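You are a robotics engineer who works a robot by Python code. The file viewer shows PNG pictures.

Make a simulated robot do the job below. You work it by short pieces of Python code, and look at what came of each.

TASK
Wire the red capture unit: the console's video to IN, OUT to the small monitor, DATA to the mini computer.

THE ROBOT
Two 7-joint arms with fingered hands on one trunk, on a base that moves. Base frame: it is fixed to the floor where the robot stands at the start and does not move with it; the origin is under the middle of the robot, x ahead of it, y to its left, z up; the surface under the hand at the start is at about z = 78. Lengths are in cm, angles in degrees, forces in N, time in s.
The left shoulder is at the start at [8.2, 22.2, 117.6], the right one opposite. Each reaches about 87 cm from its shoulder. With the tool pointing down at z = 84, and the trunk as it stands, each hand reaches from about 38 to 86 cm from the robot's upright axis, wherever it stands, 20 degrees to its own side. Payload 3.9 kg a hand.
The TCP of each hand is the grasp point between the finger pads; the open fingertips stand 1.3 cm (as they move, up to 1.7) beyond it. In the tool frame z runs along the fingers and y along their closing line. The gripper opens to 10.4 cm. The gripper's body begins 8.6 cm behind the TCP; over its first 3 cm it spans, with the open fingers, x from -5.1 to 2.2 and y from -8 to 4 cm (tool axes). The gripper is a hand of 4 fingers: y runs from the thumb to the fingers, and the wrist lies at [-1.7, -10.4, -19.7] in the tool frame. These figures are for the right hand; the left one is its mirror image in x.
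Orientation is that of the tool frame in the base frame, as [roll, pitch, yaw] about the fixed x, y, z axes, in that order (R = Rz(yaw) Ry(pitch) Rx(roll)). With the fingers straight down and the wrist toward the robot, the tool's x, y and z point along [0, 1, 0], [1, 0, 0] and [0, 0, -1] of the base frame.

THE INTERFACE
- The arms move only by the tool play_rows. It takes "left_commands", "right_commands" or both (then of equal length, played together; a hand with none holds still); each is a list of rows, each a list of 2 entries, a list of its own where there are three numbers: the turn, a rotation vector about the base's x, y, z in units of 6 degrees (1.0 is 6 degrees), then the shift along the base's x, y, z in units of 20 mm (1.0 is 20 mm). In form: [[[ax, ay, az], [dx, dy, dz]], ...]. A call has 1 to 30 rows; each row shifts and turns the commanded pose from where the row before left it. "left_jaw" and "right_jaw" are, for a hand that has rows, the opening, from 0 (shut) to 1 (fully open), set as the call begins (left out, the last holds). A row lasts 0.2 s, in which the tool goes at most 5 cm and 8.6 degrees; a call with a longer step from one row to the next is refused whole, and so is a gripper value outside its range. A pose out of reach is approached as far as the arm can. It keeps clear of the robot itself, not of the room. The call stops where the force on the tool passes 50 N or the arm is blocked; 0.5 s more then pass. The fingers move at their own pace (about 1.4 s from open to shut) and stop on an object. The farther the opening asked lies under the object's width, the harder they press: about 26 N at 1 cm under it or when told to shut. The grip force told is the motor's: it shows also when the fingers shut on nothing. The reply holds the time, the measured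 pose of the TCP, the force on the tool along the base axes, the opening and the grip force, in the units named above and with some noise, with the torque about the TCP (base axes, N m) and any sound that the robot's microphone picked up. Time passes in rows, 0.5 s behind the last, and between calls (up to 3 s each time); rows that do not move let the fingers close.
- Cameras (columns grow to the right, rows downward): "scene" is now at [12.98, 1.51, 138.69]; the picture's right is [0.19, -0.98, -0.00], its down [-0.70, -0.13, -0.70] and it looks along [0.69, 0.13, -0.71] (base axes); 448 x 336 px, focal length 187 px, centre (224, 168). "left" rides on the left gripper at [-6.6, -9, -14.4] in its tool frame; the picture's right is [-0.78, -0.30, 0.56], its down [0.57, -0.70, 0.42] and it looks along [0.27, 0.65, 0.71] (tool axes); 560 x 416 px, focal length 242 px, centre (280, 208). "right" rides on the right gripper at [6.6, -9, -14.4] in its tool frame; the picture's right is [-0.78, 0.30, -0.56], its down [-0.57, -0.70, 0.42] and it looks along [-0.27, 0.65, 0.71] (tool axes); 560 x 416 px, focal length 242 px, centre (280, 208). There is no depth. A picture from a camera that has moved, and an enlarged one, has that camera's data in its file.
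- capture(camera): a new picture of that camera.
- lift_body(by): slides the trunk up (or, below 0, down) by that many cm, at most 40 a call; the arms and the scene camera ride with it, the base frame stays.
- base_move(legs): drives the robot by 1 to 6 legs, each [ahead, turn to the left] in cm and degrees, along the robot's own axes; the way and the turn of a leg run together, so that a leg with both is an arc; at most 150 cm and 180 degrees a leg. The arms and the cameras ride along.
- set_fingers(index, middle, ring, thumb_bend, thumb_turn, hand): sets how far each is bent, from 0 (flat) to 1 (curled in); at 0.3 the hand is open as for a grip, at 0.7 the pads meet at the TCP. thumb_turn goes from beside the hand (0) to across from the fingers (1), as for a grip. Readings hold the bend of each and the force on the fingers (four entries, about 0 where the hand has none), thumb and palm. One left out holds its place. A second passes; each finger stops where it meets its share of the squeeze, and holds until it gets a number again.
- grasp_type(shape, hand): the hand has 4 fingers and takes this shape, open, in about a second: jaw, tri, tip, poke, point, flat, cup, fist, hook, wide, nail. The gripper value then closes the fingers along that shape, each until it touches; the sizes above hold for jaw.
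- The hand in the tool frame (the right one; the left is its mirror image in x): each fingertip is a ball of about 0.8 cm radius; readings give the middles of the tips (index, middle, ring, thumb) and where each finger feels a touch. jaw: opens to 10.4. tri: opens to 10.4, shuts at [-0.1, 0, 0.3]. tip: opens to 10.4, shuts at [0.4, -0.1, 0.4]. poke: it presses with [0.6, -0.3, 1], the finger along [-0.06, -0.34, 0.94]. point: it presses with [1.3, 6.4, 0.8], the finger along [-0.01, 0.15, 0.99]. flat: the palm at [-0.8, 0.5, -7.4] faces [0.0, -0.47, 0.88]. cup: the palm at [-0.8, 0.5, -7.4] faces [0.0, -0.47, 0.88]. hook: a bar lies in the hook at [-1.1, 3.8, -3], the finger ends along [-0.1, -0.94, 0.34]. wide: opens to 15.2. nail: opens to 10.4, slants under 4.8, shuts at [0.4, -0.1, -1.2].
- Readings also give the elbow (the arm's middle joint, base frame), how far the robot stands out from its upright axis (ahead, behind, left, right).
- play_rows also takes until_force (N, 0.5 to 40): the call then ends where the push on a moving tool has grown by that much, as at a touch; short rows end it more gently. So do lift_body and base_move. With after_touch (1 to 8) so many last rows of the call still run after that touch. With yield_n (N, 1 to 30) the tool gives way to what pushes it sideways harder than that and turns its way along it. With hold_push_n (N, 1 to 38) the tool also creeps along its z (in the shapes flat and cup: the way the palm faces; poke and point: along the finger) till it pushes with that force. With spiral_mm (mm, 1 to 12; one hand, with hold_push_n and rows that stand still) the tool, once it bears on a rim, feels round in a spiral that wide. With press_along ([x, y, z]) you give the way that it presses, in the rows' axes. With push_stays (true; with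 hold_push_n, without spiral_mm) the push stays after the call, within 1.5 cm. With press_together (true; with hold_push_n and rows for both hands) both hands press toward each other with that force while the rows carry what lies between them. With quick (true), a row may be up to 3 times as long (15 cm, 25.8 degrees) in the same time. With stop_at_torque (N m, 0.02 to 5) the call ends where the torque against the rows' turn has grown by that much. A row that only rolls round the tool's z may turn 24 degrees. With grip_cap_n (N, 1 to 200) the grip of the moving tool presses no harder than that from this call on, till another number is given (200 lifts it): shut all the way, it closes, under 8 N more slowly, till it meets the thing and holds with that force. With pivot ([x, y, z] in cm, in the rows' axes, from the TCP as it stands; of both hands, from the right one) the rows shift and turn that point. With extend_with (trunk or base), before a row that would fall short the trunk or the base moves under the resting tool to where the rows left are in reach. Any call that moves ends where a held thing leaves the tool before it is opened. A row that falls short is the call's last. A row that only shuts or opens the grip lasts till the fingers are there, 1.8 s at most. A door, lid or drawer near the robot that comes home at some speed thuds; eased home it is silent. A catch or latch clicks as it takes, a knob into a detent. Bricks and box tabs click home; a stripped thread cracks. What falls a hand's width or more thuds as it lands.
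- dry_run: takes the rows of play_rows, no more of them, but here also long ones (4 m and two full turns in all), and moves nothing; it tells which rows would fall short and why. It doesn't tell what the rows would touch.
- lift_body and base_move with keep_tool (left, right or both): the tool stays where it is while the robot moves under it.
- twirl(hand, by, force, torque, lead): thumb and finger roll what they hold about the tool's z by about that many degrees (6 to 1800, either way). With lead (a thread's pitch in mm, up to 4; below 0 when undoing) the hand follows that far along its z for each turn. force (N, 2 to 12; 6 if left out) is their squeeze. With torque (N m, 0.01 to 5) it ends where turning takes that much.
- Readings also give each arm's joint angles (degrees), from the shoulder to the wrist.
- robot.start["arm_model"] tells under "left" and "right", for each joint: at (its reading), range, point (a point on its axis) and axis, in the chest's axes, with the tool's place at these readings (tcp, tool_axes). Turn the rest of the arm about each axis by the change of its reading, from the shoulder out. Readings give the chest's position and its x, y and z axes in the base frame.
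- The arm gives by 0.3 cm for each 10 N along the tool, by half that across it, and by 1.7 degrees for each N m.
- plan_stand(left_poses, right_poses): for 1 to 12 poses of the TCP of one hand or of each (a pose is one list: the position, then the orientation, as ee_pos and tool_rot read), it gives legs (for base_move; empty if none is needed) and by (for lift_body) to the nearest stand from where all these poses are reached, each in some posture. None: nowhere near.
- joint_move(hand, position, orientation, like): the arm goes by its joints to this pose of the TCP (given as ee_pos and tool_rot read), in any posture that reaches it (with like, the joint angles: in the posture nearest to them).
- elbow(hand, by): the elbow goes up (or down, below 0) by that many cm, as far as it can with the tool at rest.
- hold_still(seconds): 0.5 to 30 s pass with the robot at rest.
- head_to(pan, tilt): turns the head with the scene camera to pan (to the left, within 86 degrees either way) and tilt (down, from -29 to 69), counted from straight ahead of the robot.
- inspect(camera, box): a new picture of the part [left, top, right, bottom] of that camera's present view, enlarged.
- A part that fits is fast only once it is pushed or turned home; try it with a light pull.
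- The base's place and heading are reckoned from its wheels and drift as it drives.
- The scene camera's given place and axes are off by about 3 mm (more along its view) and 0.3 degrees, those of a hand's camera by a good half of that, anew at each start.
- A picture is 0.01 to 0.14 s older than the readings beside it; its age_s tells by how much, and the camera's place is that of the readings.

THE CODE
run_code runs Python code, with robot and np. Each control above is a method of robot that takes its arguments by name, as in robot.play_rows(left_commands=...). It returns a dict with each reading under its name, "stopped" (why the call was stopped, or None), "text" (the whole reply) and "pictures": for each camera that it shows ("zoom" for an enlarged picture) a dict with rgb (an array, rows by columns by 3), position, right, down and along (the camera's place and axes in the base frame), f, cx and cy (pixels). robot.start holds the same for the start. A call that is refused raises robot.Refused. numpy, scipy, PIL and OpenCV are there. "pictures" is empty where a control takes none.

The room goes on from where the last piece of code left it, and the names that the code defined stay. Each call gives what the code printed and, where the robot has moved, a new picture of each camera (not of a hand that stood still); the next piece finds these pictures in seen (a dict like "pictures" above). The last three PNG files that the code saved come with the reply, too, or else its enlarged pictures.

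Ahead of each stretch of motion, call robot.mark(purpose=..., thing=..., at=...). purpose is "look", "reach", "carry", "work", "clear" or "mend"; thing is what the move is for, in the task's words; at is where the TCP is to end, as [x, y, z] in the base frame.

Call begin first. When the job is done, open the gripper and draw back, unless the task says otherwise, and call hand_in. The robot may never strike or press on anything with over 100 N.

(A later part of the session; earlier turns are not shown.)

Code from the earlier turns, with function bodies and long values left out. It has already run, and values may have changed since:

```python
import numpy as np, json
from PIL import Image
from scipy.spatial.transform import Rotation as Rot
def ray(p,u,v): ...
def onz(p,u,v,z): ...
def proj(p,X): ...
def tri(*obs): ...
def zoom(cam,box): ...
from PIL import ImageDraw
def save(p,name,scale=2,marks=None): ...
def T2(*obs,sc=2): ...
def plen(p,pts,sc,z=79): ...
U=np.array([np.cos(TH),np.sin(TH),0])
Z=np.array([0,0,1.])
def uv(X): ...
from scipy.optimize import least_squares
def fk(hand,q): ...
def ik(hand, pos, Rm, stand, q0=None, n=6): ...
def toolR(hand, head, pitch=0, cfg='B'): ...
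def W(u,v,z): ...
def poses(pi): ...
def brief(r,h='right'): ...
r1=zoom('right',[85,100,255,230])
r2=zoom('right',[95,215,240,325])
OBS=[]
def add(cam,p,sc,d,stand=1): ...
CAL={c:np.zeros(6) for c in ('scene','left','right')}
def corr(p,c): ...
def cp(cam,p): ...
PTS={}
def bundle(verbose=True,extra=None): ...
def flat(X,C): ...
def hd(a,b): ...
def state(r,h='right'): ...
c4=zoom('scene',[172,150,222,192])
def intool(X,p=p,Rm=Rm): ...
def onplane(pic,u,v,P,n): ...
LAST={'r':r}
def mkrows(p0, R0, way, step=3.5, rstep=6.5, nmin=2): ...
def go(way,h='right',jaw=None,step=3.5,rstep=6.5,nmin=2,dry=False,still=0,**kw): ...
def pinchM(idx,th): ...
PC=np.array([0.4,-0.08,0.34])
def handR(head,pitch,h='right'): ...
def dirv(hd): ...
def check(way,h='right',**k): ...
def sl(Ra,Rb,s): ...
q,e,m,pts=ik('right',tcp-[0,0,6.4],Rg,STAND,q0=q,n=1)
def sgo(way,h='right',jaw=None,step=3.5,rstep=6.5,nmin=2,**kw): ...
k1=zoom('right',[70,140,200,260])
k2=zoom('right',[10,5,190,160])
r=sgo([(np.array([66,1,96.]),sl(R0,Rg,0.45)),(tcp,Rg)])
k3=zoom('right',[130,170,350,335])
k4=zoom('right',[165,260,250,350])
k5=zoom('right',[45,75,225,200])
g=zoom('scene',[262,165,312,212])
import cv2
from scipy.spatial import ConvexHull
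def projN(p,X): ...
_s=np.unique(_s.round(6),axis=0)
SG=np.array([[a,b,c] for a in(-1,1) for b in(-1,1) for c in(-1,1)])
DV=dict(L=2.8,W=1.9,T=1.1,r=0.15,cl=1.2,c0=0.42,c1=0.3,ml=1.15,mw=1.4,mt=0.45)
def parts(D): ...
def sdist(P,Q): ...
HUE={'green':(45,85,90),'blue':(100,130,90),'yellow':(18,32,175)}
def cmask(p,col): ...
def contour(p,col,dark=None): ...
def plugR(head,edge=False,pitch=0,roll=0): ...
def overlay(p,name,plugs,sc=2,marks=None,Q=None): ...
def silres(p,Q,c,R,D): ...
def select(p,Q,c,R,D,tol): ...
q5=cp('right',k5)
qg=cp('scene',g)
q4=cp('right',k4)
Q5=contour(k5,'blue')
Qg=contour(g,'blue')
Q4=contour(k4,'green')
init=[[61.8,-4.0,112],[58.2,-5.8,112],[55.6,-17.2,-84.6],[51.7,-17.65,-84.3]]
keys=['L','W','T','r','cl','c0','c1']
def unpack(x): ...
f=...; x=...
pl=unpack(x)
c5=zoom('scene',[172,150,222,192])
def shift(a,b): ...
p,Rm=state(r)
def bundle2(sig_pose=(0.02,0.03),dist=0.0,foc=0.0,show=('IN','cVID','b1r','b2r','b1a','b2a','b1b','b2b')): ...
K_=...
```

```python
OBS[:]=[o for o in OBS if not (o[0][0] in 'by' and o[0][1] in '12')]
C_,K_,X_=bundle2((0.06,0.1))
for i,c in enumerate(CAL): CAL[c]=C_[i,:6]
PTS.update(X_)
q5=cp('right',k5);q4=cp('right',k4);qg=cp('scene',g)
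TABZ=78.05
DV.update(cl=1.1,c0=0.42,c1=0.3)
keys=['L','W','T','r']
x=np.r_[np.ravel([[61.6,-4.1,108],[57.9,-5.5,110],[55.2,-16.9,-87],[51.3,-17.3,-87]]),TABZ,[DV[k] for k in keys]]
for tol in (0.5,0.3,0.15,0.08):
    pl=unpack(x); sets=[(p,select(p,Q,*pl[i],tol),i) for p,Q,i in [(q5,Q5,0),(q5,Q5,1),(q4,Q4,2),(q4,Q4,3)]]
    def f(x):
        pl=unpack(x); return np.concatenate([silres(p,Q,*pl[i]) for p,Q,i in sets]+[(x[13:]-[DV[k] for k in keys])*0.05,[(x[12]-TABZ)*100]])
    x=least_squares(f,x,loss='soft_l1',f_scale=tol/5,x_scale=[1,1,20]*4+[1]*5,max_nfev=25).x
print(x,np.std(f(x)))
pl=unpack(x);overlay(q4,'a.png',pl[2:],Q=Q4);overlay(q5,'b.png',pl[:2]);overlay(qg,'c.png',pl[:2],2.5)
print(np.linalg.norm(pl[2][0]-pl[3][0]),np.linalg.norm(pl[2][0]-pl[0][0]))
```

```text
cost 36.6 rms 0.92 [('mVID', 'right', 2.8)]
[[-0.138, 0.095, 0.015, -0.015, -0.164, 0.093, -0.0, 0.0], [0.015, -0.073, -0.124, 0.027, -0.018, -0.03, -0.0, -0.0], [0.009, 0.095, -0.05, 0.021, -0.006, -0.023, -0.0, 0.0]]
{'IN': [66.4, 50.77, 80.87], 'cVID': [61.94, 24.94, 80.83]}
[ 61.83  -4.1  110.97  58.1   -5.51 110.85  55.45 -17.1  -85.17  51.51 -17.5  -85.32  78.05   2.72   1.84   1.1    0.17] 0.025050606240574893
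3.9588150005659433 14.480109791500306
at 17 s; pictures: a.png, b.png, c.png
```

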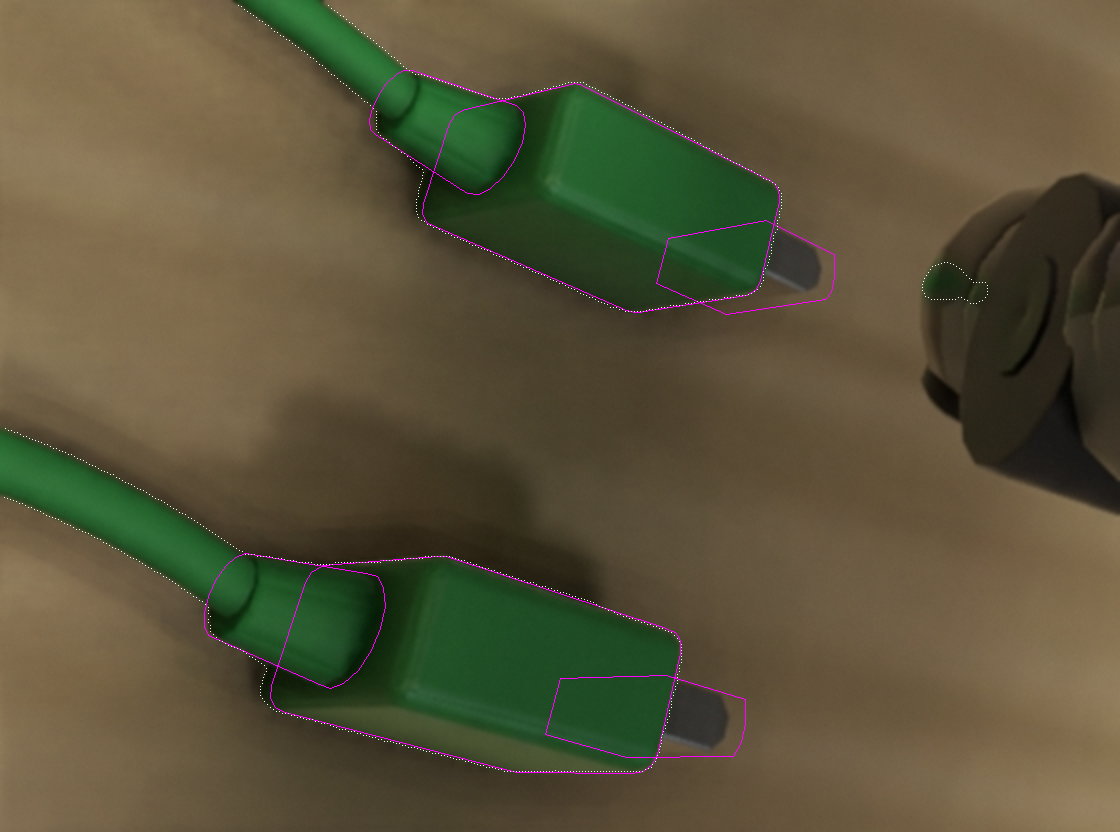

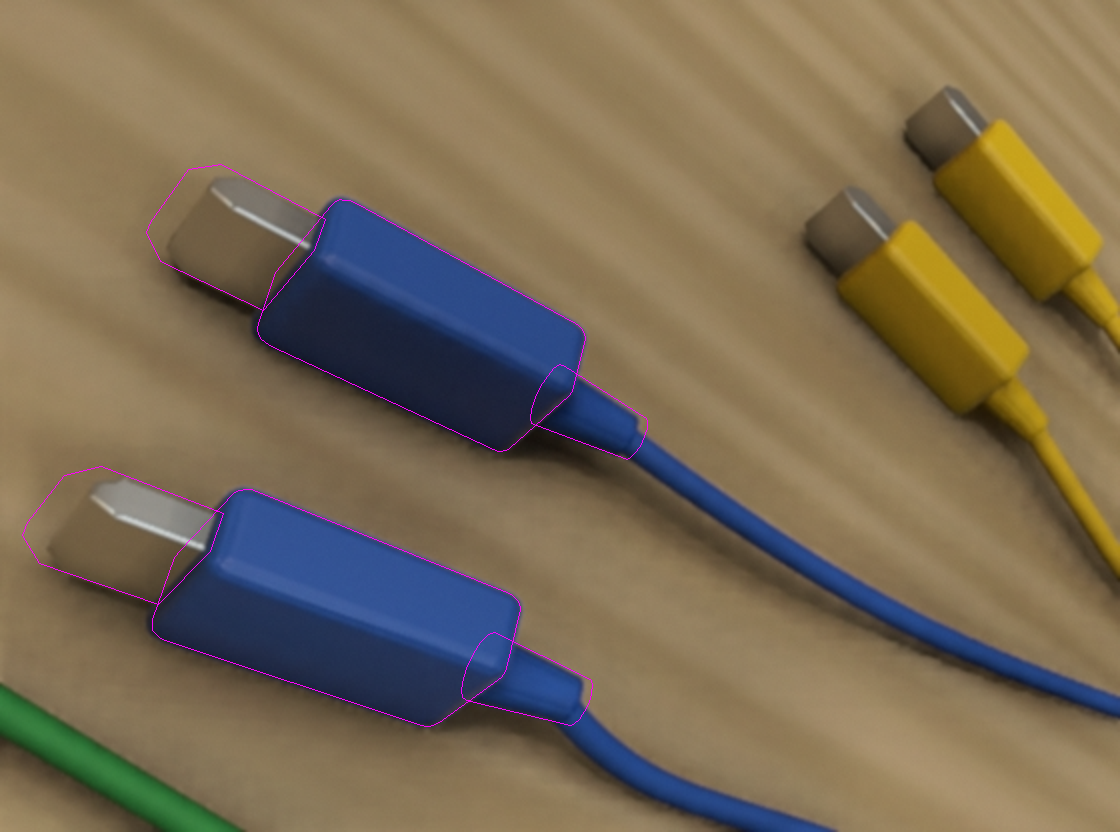

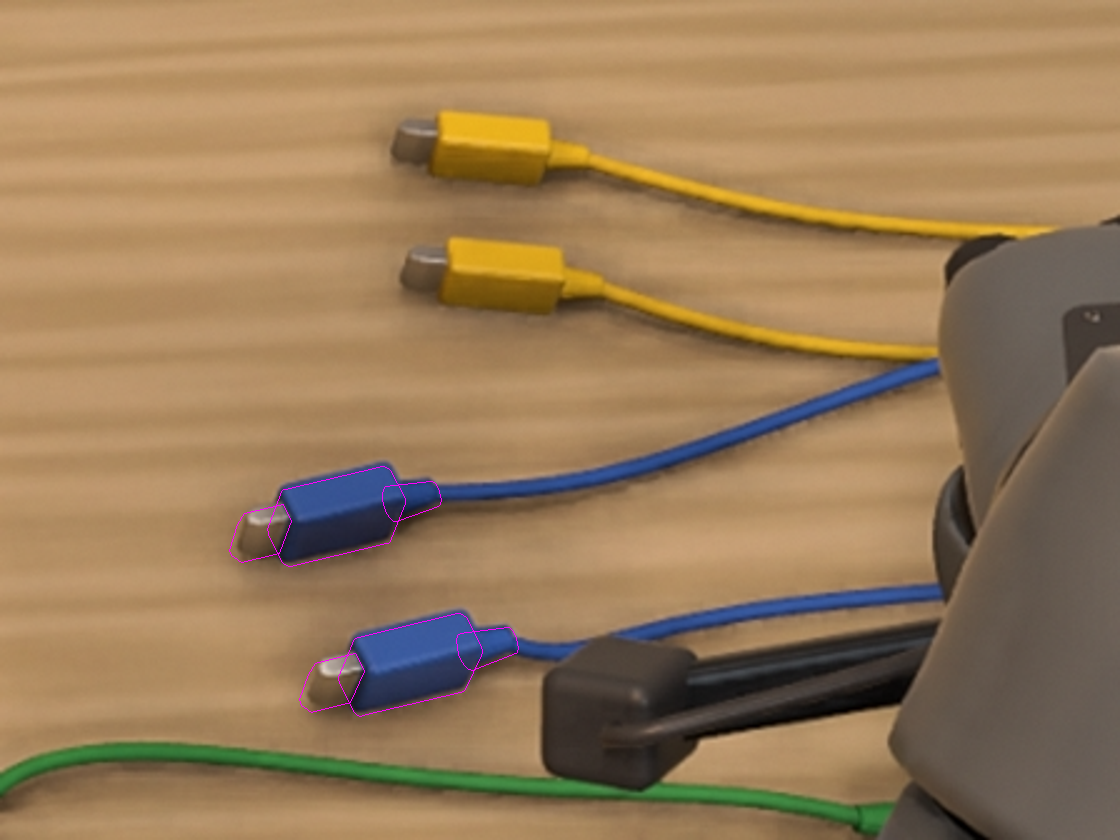

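```python
DV.update(L=2.72,W=1.84,T=1.1,r=0.17,cl=1.0,c0=0.39,c1=0.27,ml=0.95,mw=1.38,mt=0.42)
def polyrows(p0,R0,pts,Rs=None):
    rows=[];pp=np.array(p0,float);RR=R0
    for i,P in enumerate(pts):
        Rn=Rs[i] if Rs is not None else RR
        rows.append([list(map(float,np.degrees(Rot.from_matrix(Rn@RR.T).as_rotvec())/6)),list(map(float,(np.array(P)-pp)/2))]);pp=np.array(P,float);RR=Rn
    return rows
def play(rows,h='right',jaw=None,dry=True,**kw):
    if dry:
        t=robot.dry_run(**{h+'_commands':rows})['text']
        if not t.startswith('every row'): raise RuntimeError(t)
    a={h+'_commands':rows}
    if jaw is not None: a[h+'_jaw']=jaw
    r=robot.play_rows(**a,**kw);LAST['r']=r;brief(r,h);return r
def topple(c,head,push,finger,Rh,D=DV,h='right',jaw=None,tipT=None):
    # push: unit horizontal direction; finger: 0 index, 3 thumb
    r=LAST['r'];p0,R0=state(r,h);t=np.array(tipT if tipT is not None else r[h+'_fingertips'][finger]); base=np.array([c[0],c[1],TABZ])+push*D['T']/2
    n=D['T']+0.8; s=D['W']*0.77
    arc=[(-n-0.35,s-0.2)]+[(-n*np.cos(a)+s*np.sin(a),n*np.sin(a)+s*np.cos(a)) for a in np.radians([0,13,26,39,52])]
    pts=[base+push*a+Z*b-Rh@t for a,b in arc]
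    rows=mkrows(p0,R0,[(pts[0]+Z*1.8,Rh),(pts[0],Rh)],step=1.6)+polyrows(pts[0],Rh,pts[1:])
    return play(rows,h,jaw)
G1=np.array([55.45,-17.1,0]);hg=-85.2;Rg=handR(hg,20)
robot.mark(purpose='work',thing='green video plug (lay it flat)',at=[58.5,-16.8,81])
r=topple(G1,hg,dirv(hg+90),3,Rg)
k=zoom('right',[200,190,330,320]);save(k,'a.png',2)
```

```text
t 19.4 stopped None pos [58.9, -17.28, 81.0] rot [173.2, 18.8, 81.2] F [0.4, 0.3, -0.2] T [0.01, -0.01, -0.02] w 4.35 g 0.1
at 19 s; pictures: scene, right, a.png
```

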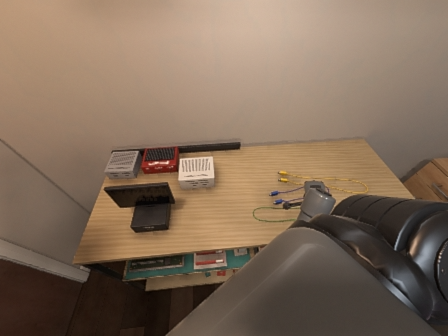

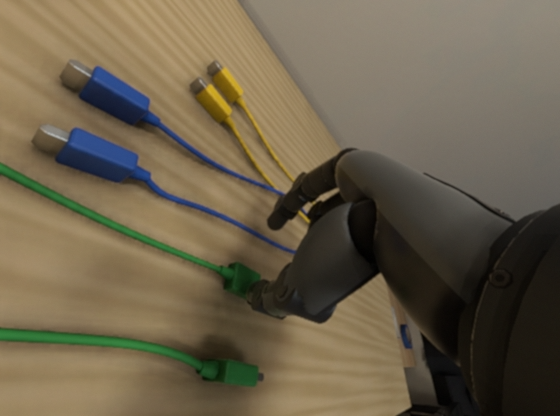

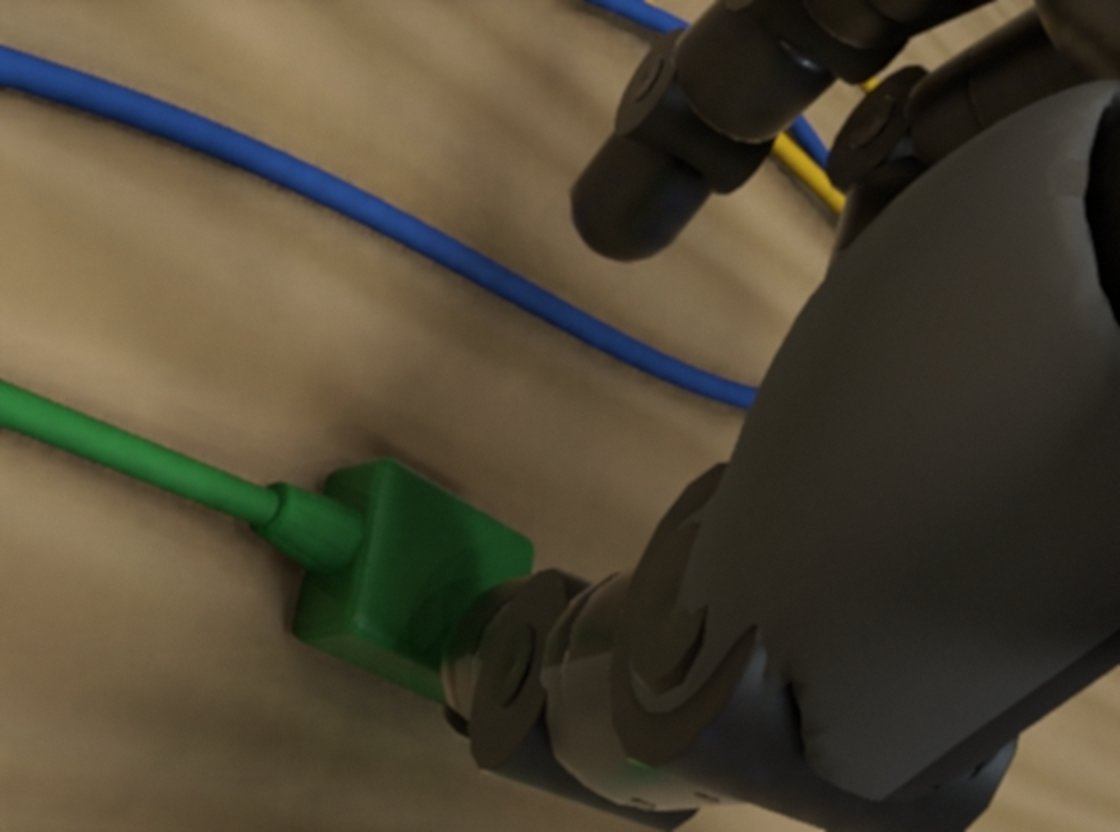

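```python
from matplotlib.path import Path as MPath
def excl(Q,polys,sc=2):
    for pg in polys or []: Q=Q[~MPath(np.array(pg)/sc).contains_points(Q)]
    return Q
def fitflat(views,x0,D=DV,edge=False,tols=(0.5,0.25,0.12,0.07)):
    x=np.array(x0,float); zc=TABZ+(D['W'] if edge else D['T'])/2
    mk=lambda x:(np.array([x[0],x[1],zc]),plugR(x[2],edge),D)
    for tol in tols:
        sets=[(p,select(p,Q,*mk(x),tol)) for p,Q in views]
        f=lambda x:np.concatenate([silres(p,Q,*mk(x)) for p,Q in sets])
        x=least_squares(f,x,loss='soft_l1',f_scale=tol/5,x_scale=[1,1,20],max_nfev=25).x
    print('fit',x,'sd %.3f'%np.std(f(x)),len(f(x))); return x,mk(x)
q=cp('right',k);Q=excl(contour(k,'green'),[[(430,720),(430,630),(480,570),(560,555),(1120,555),(1120,832),(430,832)]])
x,pl=fitflat([(q,Q)],[56.9,-17,-85]);overlay(q,'a.png',[pl],Q=Q)
```

```text
Traceback (most recent call last):
  File "code29", line 2, in <module>
    from matplotlib.path import Path as MPath
ModuleNotFoundError: No module named 'matplotlib'
at 19 s; pictures: none, as the robot has not moved
```

```python
def excl(Q,polys,sc=2):
    for pg in polys or []:
        c=(np.array(pg)/sc).astype(np.float32); Q=Q[[cv2.pointPolygonTest(c,(float(a),float(b)),False)<0 for a,b in Q]]
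    return Q
def fitflat(views,x0,D=DV,edge=False,tols=(0.5,0.25,0.12,0.07)):
    x=np.array(x0,float); zc=TABZ+(D['W'] if edge else D['T'])/2
    mk=lambda x:(np.array([x[0],x[1],zc]),plugR(x[2],edge),D)
    for tol in tols:
        sets=[(p,select(p,Q,*mk(x),tol)) for p,Q in views]
        f=lambda x:np.concatenate([silres(p,Q,*mk(x)) for p,Q in sets])
        x=least_squares(f,x,loss='soft_l1',f_scale=tol/5,x_scale=[1,1,20],max_nfev=25).x
    print('fit',x,'sd %.3f'%np.std(f(x)),len(f(x))); return x,mk(x)
q=cp('right',k);Q=excl(contour(k,'green'),[[(430,720),(430,630),(480,570),(560,555),(1120,555),(1120,832),(430,832)]])
x,pl=fitflat([(q,Q)],[56.9,-17,-85]);overlay(q,'a.png',[pl],Q=Q)
```

```text
fit [ 57.06 -17.02 -84.12] sd 0.028 142
at 19 s; pictures: a.png
```

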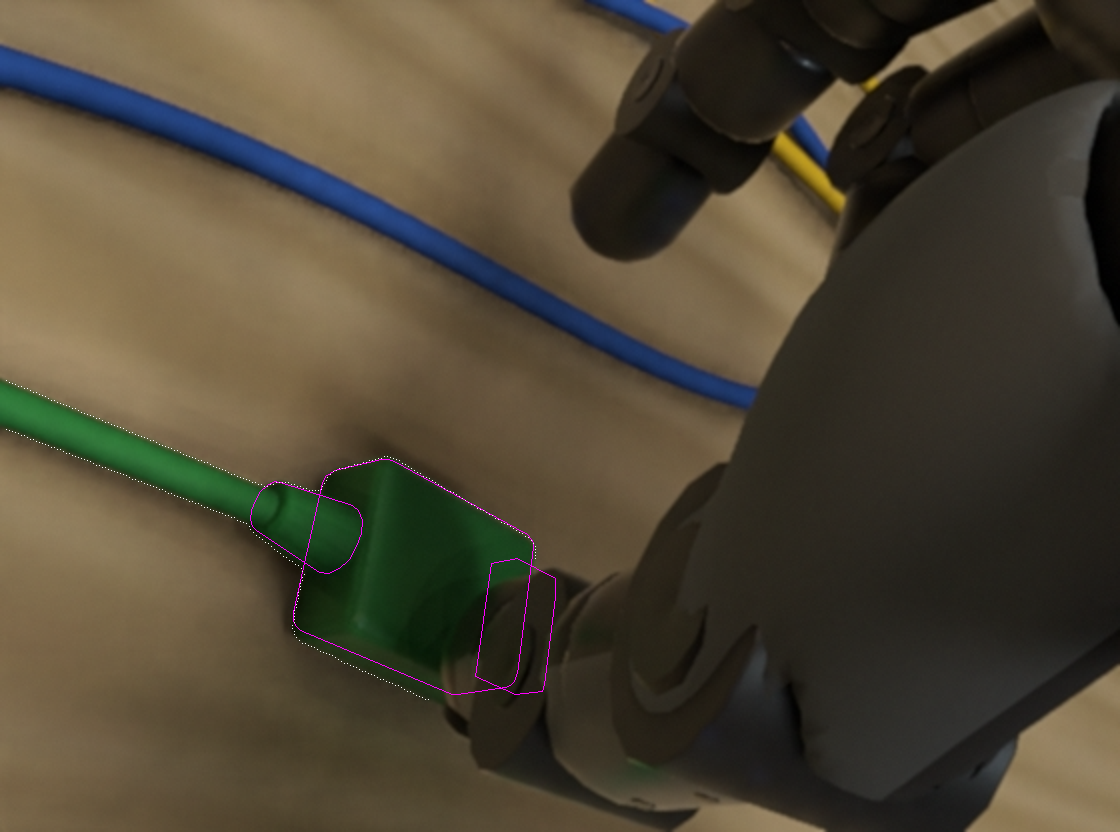

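```python
DV.update(W=1.94,T=1.08)
x,pl=fitflat([(q,Q)],x)
def pinchpose(x,pitch,back=0.3,zc=0.8):
    Rh=handR(x[2],pitch); P=np.array([x[0],x[1],TABZ+zc])-dirv(x[2])*back
    return P-Rh@PC,Rh
tp,Rh=pinchpose(x,20)
robot.mark(purpose='reach',thing='green video plug',at=list(tp))
r=sgo([(tp+Z*1.6,Rh),(tp+Z*0.35,Rh)],jaw=0.33,step=1.0)
print(r['right_fingertips'])
r=play([[[0,0,0],[0,0,-0.05]]]*7,until_force=2.5)
p,Rm=state(r);print([p+Rm@np.array(r['right_fingertips'][i]) for i in (0,3)],r['right_finger forces'],r['right_fingertips'])
k=zoom('right',[215,190,335,320]);save(k,'a.png',2)
```

```text
fit [ 57.   -17.03 -85.13] sd 0.019 186
t 20.8 stopped None pos [56.8, -17.03, 79.81] rot [173.6, 19.1, 80.7] F [0.4, 0.7, -0.5] T [0.0, -0.01, 0.01] w 3.3 g 0.1
[[0.86, 2.44, 0.47], [-1.03, -0.39, -4.63], [-3.01, -0.72, -5.36], [0.05, -2.66, 0.36]]
t 22.0 stopped stopped in row 3 (right hand): the force on the tool changed by as much as was asked; the commanded pose now lies on the row's line, as far along as the tool got pos [56.99, -17.04, 79.72] rot [173.6, 19.1, 80.7] F [-0.6, 0.6, -0.1] T [-0.02, 0.01, 0.0] w 3.35 g 0.1
[array([ 59.56, -16.7 ,  79.25]), array([ 54.39, -16.78,  79.09])] [0.0, 0.0, 0.0, 0.0, 0.5, 0.1] [[0.86, 2.44, 0.47], [-1.03, -0.39, -4.63], [-3.01, -0.72, -5.36], [0.05, -2.66, 0.36]]
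at 22 s; pictures: scene, right, a.png
```

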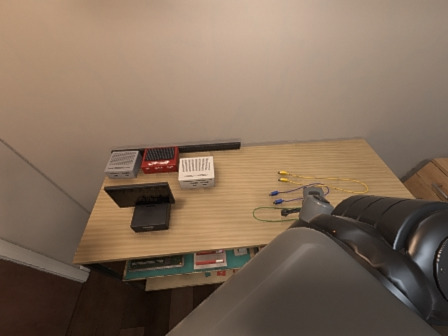

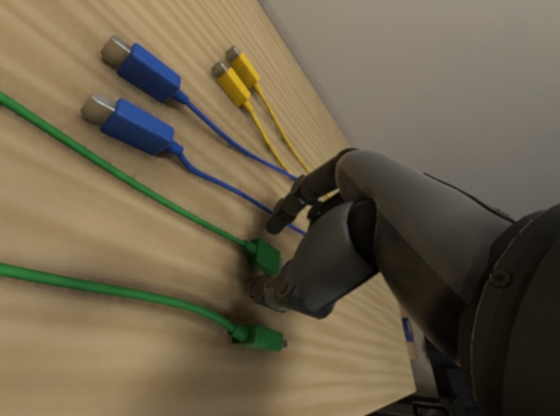

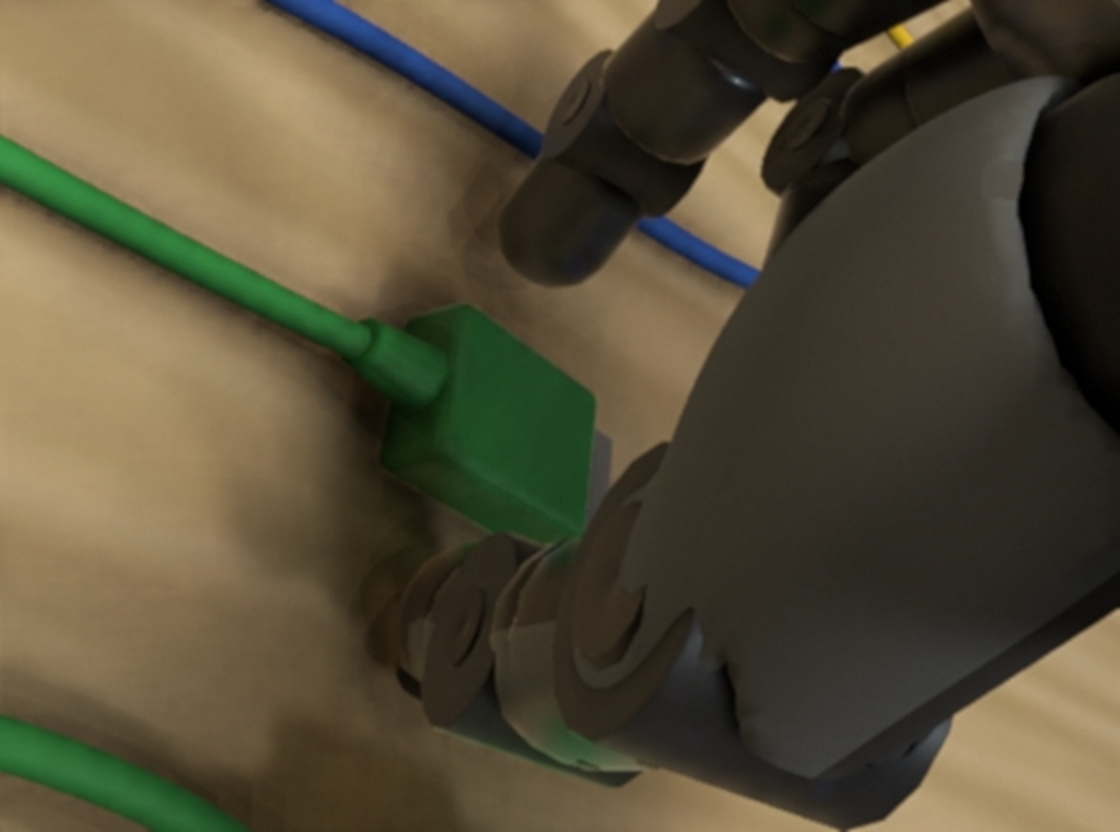

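```python
ZR=[[0,0,0],[0,0,0]]
r=play([[[0,0,0],[0,0,-0.04]],[[0,0,0],[0,0,-0.04]],ZR,ZR,ZR],jaw=0.0,grip_cap_n=12,dry=False)
def tips(r,h='right'):
    p,Rm=state(r,h);print('tips',[p+Rm@np.array(r[h+'_fingertips'][i]) for i in (0,3)],r[h+'_finger forces'],r[h+'_fingertips'])
tips(r);print(r['text'])
k=zoom('right',[225,200,325,300]);save(k,'a.png',2)
```

```text
t 24.1 stopped None pos [56.95, -17.05, 79.55] rot [173.5, 19.1, 80.7] F [0.1, -0.3, 0.1] T [0.0, 0.02, 0.0] w 1.41 g 11.8
tips [array([ 58.37, -16.6 ,  79.09]), array([ 55.37, -17.17,  79.17])] [11.2, 0.0, 0.0, 0.0, 10.5, 0.0] [[0.79, 1.3, 0.36], [-1.14, -0.4, -5.6], [-3.01, -0.72, -6.26], [-0.23, -1.58, 0.3]]
time: 24.1
left_ee_pos: [29.86, 64.79, 113.98]
left_tool_rot: [-180.0, 0.0, 134.4]
left_force: [0.4, 0.4, 0.2]
left_mean force: [0.06, -0.06, 0.03]
left_wrist_torque: [0.02, -0.01, -0.01]
left_width: 10.35
left_gripper_force: 0.0
left_shape: jaw
left_bend: [0.3, 0.3, 0.3, 0.3, 0.98]
left_finger forces: [0.0, 0.1, 0.1, 0.0, 0.0, 0.0]
left_fingertips: [[-1.2, 5.85, 0.3], [1.13, 5.98, 0.38], [3.48, 5.99, -0.04], [-0.02, -6.02, 0.11]]
left_joint angles: [34.6, 27.9, -1.9, 120.5, 26.6, -113.4, 24.6]
left_elbow: [2.77, 50.1, 105.29]
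right_ee_pos: [56.95, -17.05, 79.55]
right_tool_rot: [173.5, 19.1, 80.7]
right_force: [0.1, -0.3, 0.1]
right_mean force: [0.61, -0.21, 0.75]
right_wrist_torque: [0.0, 0.02, 0.0]
right_width: 1.41
right_gripper_force: 11.8
right_shape: tip
right_bend: [0.66, 0.99, 1.0, 0.64, 1.0]
right_finger forces: [11.2, 0.0, 0.0, 0.0, 10.5, 0.0]
right_fingertips: [[0.79, 1.3, 0.36], [-1.14, -0.4, -5.6], [-3.01, -0.72, -6.26], [-0.23, -1.58, 0.3]]
right_touch: [[0.61, 0.79, 0.4], -, -, [0.04, -1.1, 0.35]]
right_joint angles: [-56.9, 26.1, 2.4, 123.2, -26.0, -58.6, 67.0]
right_elbow: [17.5, -27.38, 109.26]
right joints allow a turn about the tool's z of: [210.0, -280.0]
trunk travel left (down, up): [-69.4, 24.6]
robot x, y, heading: [7.09, 6.84, 44.6]
stands out: [64.3, 23.9, 40.7, 55.5]
chest position: [7.19, 7.13, 124.0]
chest axes: [[0.7144, 0.6997, -0.0001], [-0.6997, 0.7144, -0.0001], [0.0, 0.0001, 1.0]]
head pan, tilt: [-37.9, 50.0]
stops so far: 1
at 24 s; pictures: scene, right, a.png
```

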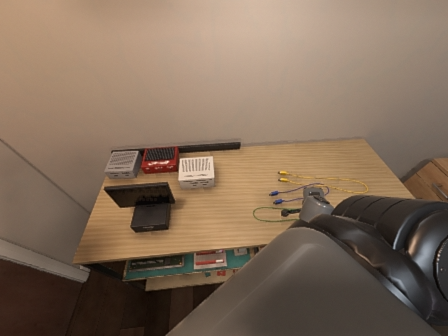

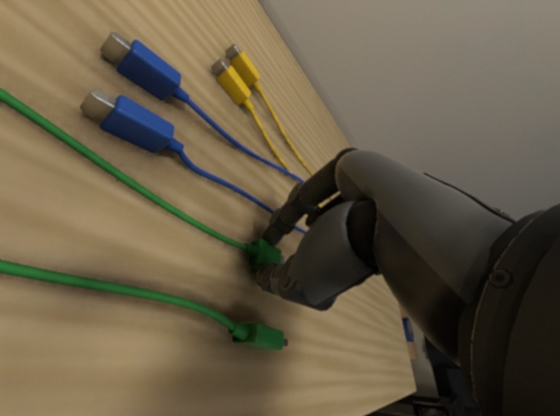

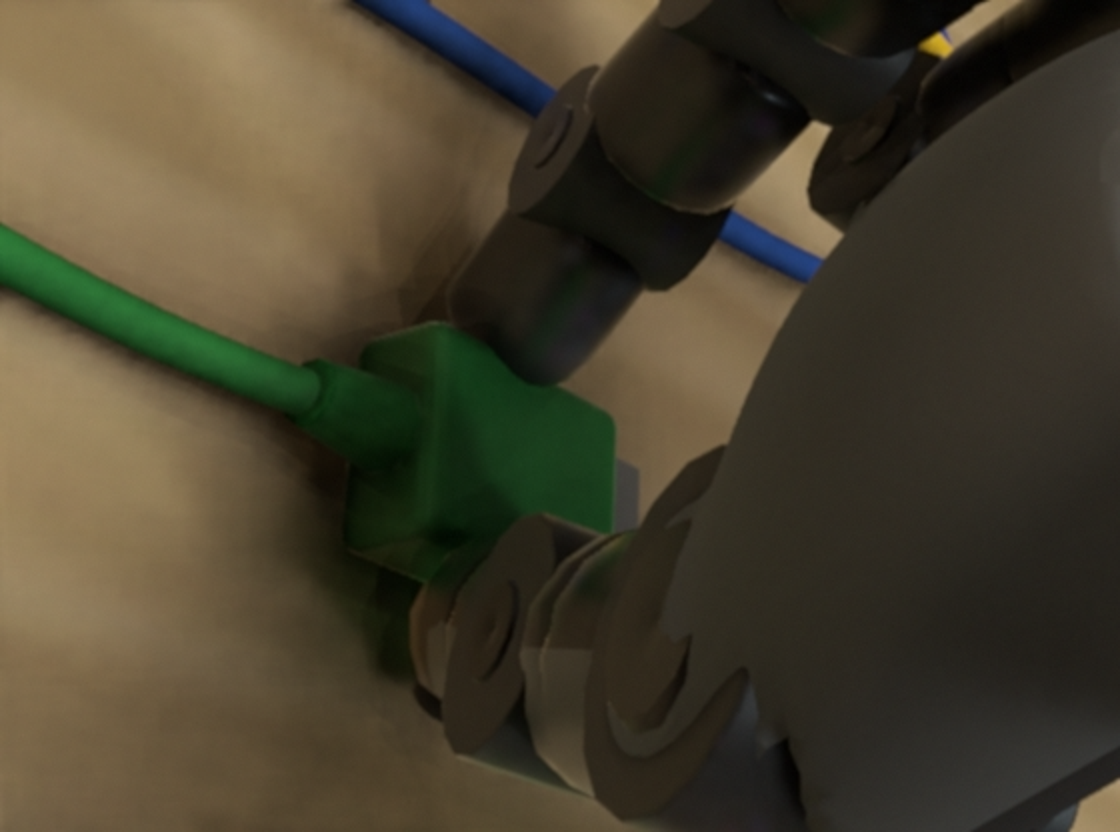

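```python
p,Rm=state(r)
pg=(np.array([x[0],x[1],TABZ+DV['T']/2]),plugR(x[2]))
robot.mark(purpose='carry',thing='green video plug to IN',at=[63.5,50,81.5])
r=sgo([(p+Z*3.0,Rm)],step=1.0)
tips(r);print(r['right_touch'])
k=zoom('right',[225,200,325,300])
p1,R1_=state(r)
c_=p1+R1_@Rm.T@(pg[0]-p);Rp=R1_@Rm.T@pg[1]
overlay(cp('right',k),'a.png',[(c_,Rp,DV)])
CAMH=np.array([6.6,-9,-14.4])-1.5*np.array([-.27,.65,.71])
Rh=handR(11.85,20);P=PTS['IN']-dirv(11.85)*(0.95+1.65+1.0);t_=P-Rh@PC
print('tcp',uv(t_),'cam',uv(t_+Rh@CAMH),'wrist',uv(t_+Rh@np.array([-1.7,-10.4,-19.7])))
for nm,pt in dict(midPIP=[-1.1,3.2,-3.6],midDIP=[-1.1,0.8,-3.9],ringPIP=[-3.4,3,-4.2],ringDIP=[-3.2,0.6,-4.5]).items(): print(nm,uv(t_+dirv(11.85)*1.95+Rh@np.array(pt)))
```

```text
t 25.4 stopped None pos [56.97, -17.09, 82.6] rot [173.6, 19.1, 80.7] F [0.6, -0.6, 0.2] T [-0.01, 0.01, 0.0] w 1.51 g 12.1
tips [array([ 58.39, -16.64,  82.14]), array([ 55.26, -17.05,  82.3 ])] [11.5, 0.0, 0.0, 0.1, 11.2, 0.1] [[0.79, 1.3, 0.36], [-1.09, -0.33, -5.75], [-2.94, -0.49, -6.43], [-0.12, -1.72, 0.17]]
[[0.57, 0.77, 0.43], None, None, [0.11, -1.09, 0.42]]
tcp [72.78 34.58 81.33] cam [58.89 26.2  92.49] wrist [65.3  23.55 99.26]
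midPIP [75.21 37.27 85.41]
midDIP [74.58 34.94 85.44]
ringPIP [77.06 36.5  86.71]
ringDIP [76.25 34.22 86.66]
at 25 s; pictures: scene, right, a.png
```

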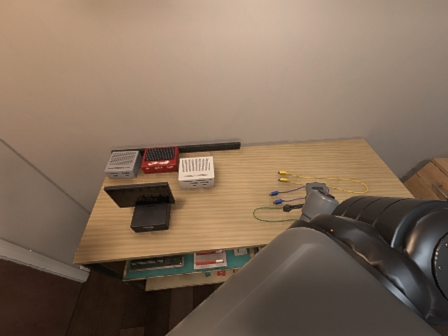

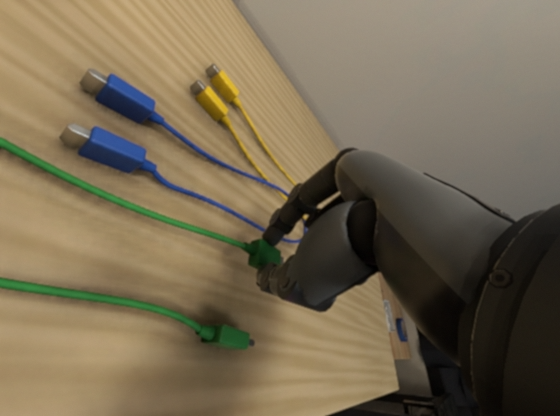

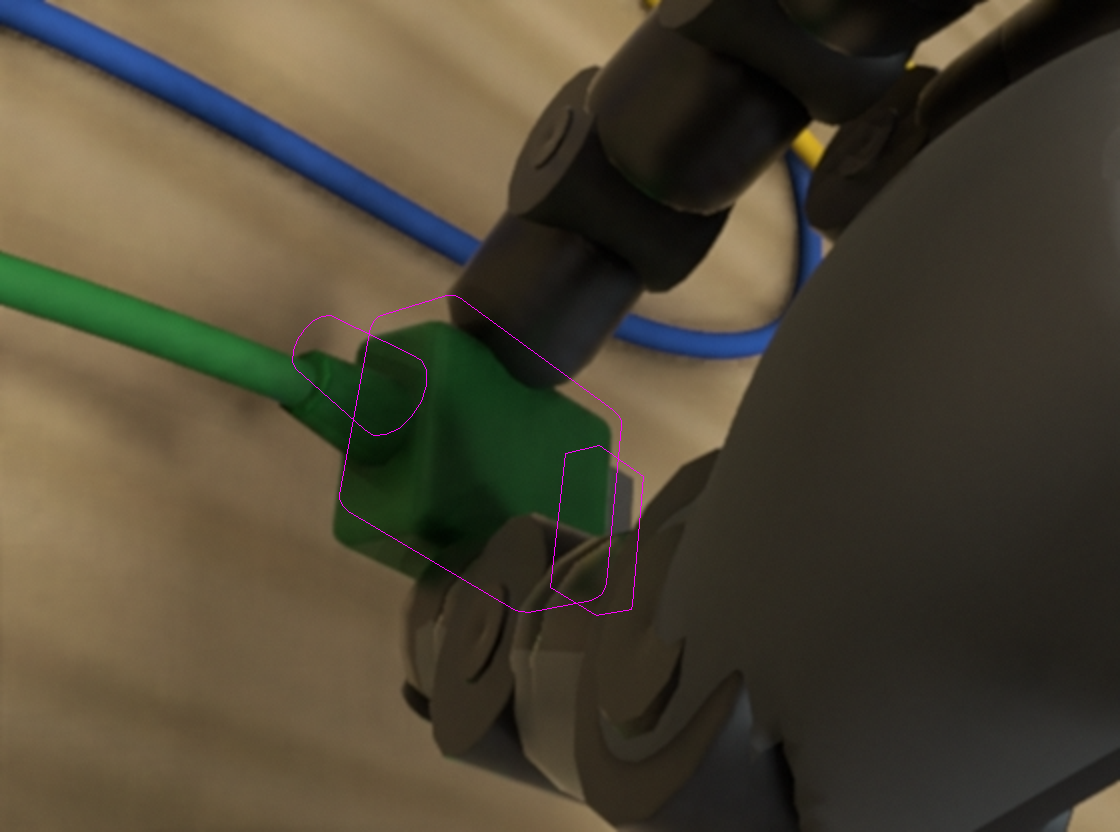

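```python
m1=zoom('scene',[98,178,182,236]);save(m1,'a.png',2.5)
m2=zoom('left',[480,160,560,300]);save(m2,'b.png',2)
m3=zoom('scene',[272,185,312,220]);save(m3,'c.png',2.5)
```

```text
at 25 s; pictures: a.png, b.png, c.png
```

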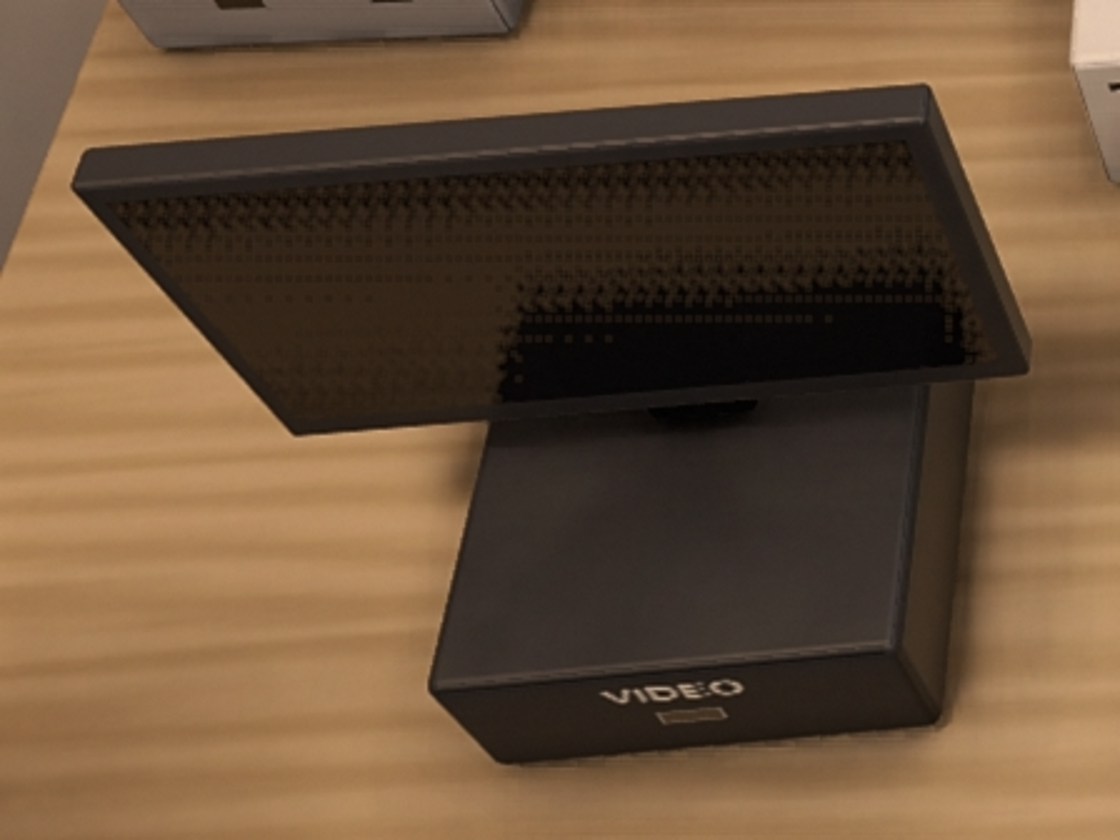

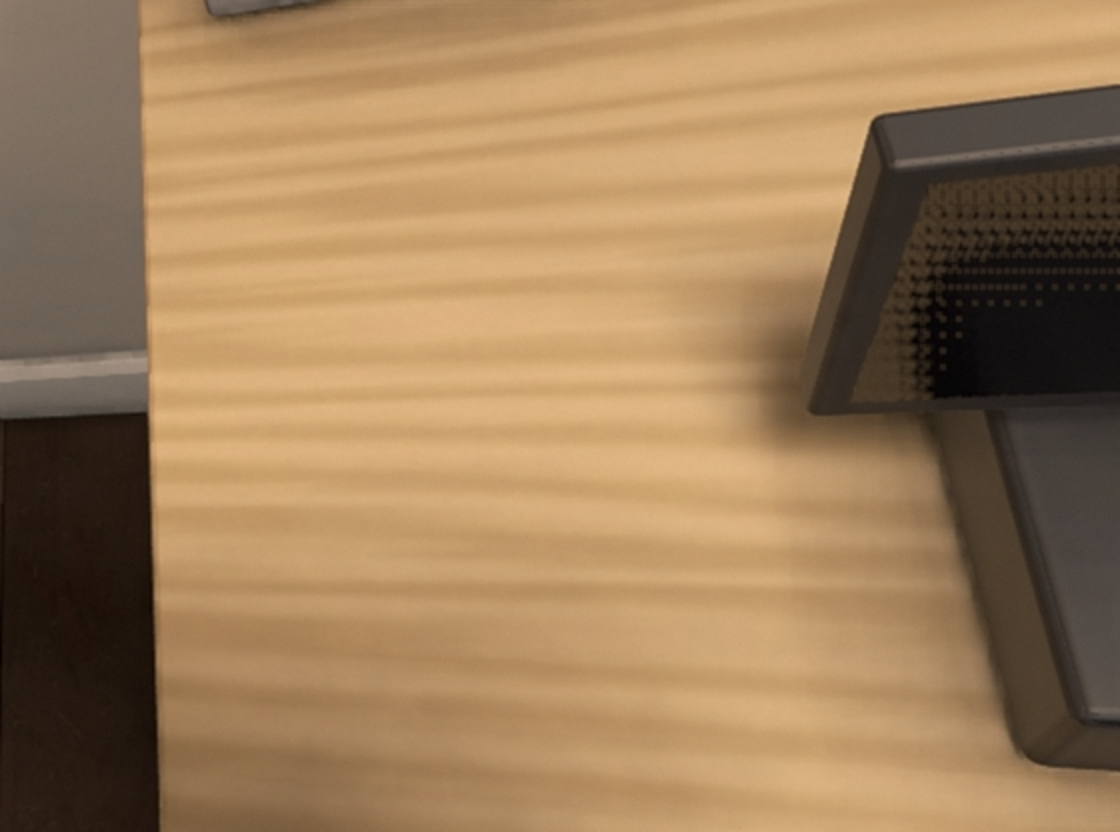

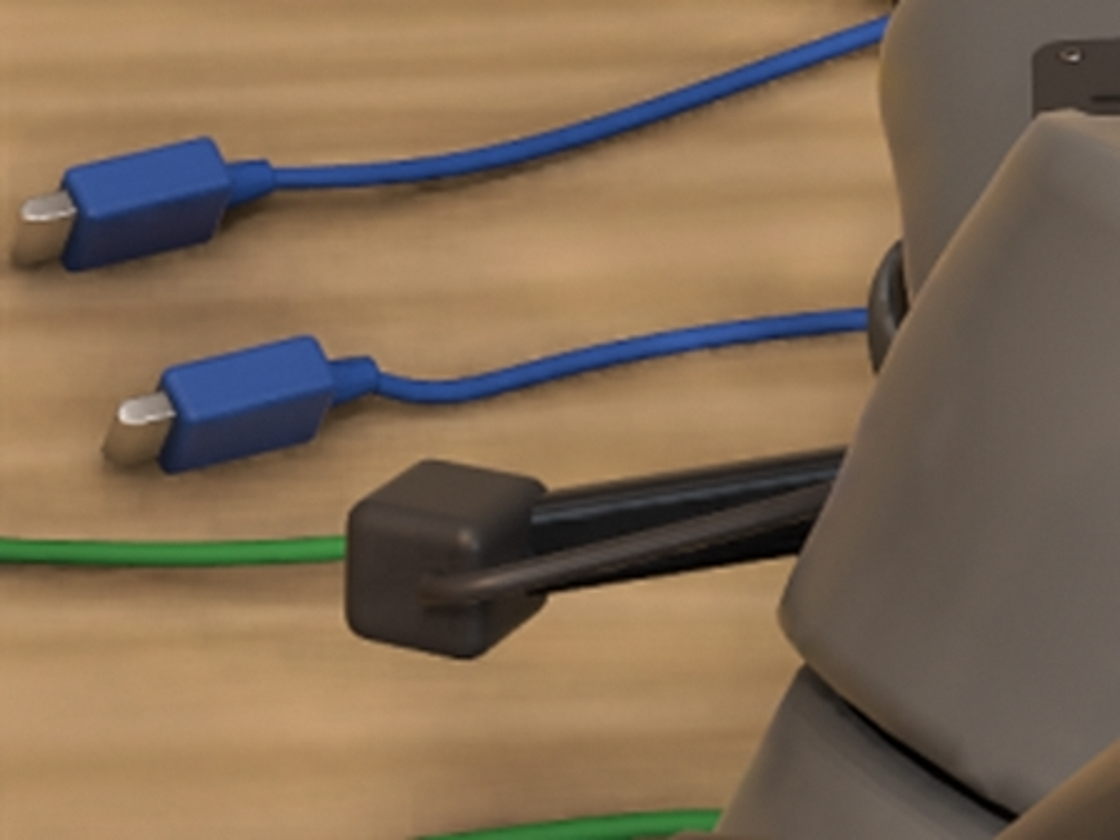

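```python
qa=cp('scene',m1);qb=cp('left',m2);qc=cp('scene',m3)
for n,a,b in [('topLback',(86,148),(872,116)),('topLfront',(72,190),(888,172)),('botLfront',(294,436),(812,415)),('baseTopFL',(429,686),(1080,722)),('baseBotFL',(502,765),(1030,764))]:
    X,e=tri((qa,a[0]/2.5,a[1]/2.5),(qb,b[0]/2,b[1]/2));print(n,X,uv(X),e)
print('topRback',uv(onz(qa,930/2.5,84/2.5,98.3)),'port',onz(qa,692/2.5,716/2.5,80.85))
cam=cp('right',k)
def housing(cam,hw=1.15,l0=0.1,l1=2.4):
    return np.array([cam['position']+a*hw*cam['right']+b*hw*cam['down']-l*cam['along'] for a in(-1,1) for b in(-1,1) for l in(l0,l1)])
overlay(qc,'a.png',[],2.5,marks=housing(cam))
HT=np.array([R1_.T@(X-p1) for X in housing(cam)])
print('housing u min',min((t_+Rh@h)@U for h in HT))
def fithand(k,col,prior,polys,r,D=DV,pts=(),h='right',tols=(0.35,0.2,0.1,0.07),sig=(0.25,6),more=()):
    # plug pose in the base frame from the hand picture; pts: [(pic,model point,u,v,sigma_cm)]
    q=cp(h,k);Q=excl(contour(k,col),polys);p,Rm=state(r,h); tch=[p+Rm@np.array(t) for t in r[h+'_touch'] if t is not None]
    c0,R0=prior; mk=lambda x:(c0+x[:3],Rot.from_rotvec(np.radians(x[3:])).as_matrix()@R0,D); x=np.zeros(6)
    for tol in tols:
        sets=[(pp,select(pp,QQ,*mk(x),tol)) for pp,QQ in [(q,Q)]+list(more)]
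        def f(x):
            c,R,_=mk(x); res=[silres(pp,QQ,c,R,D)/0.025*np.sqrt(25/max(25,len(QQ))) for pp,QQ in sets]
            res.append(x/np.repeat(sig,3))
            if len(tch)==2: res.append([((tch[0]+tch[1])/2-c)@R[:,1]/0.1])
            for pp,m,u,v,s in pts:
                X=c+R@np.array(m);res.append((proj(pp,X)-[u,v])*((X-pp['position'])@pp['along'])/pp['f']/s)
            return np.concatenate(res)
        s=least_squares(f,x,loss='soft_l1',f_scale=1.5,x_scale=[1,1,1,20,20,20],max_nfev=30);x=s.x
    c,R,_=mk(x);sd=np.sqrt(np.diag(np.linalg.inv(s.jac.T@s.jac)))
    print('dx',x,'sd',sd,'head,pitch,roll',Rot.from_matrix(R).as_euler('ZYX',degrees=True)*[1,-1,1],'touch in plug',[R.T@(t-c) for t in tch])
    return c,R,Q
FP=[[(445,325),(470,200),(700,200),(600,400),(560,398),(520,392),(480,358)],[(408,590),(440,560),(480,520),(520,500),(600,525),(1120,520),(1120,832),(400,832)]]
mtip=lambda D,sy,sz:[D['L']/2+D['ml']-0.2,sy*D['mw']/2,sz*D['mt']/2]
c,R,Q=fithand(k,'green',(c_,Rp),FP,r)
overlay(cam,'b.png',[(c,R,DV)],Q=Q)
```

```text
topLback [46.16 51.35 97.92] [56.53 39.65 97.92] [0.0, 0.0]
topLfront [45.07 51.11 97.88] [55.42 39.66 97.88] [0.0, 0.0]
botLfront [45.08 51.09 86.33] [55.41 39.64 86.33] [0.01, 0.01]
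baseTopFL [40.   46.38 83.33] [49.41 36.19 83.33] [0.11, 0.11]
baseBotFL [40.   46.34 78.23] [49.4  36.16 78.23] [0.03, 0.03]
topRback [55.85 20.63 98.3 ] port [40.99 40.55 80.85]
housing u min 57.141222654113236
dx [-0.15 -0.06 -0.11 -1.27  1.29  3.12] sd [0.06 0.07 0.07 0.88 1.38 0.6 ] head,pitch,roll [-82.03   1.09  -1.52] touch in plug [array([-0.18,  0.99,  0.59]), array([-0.25, -0.92,  0.51])]
at 25 s; pictures: a.png, b.png
```

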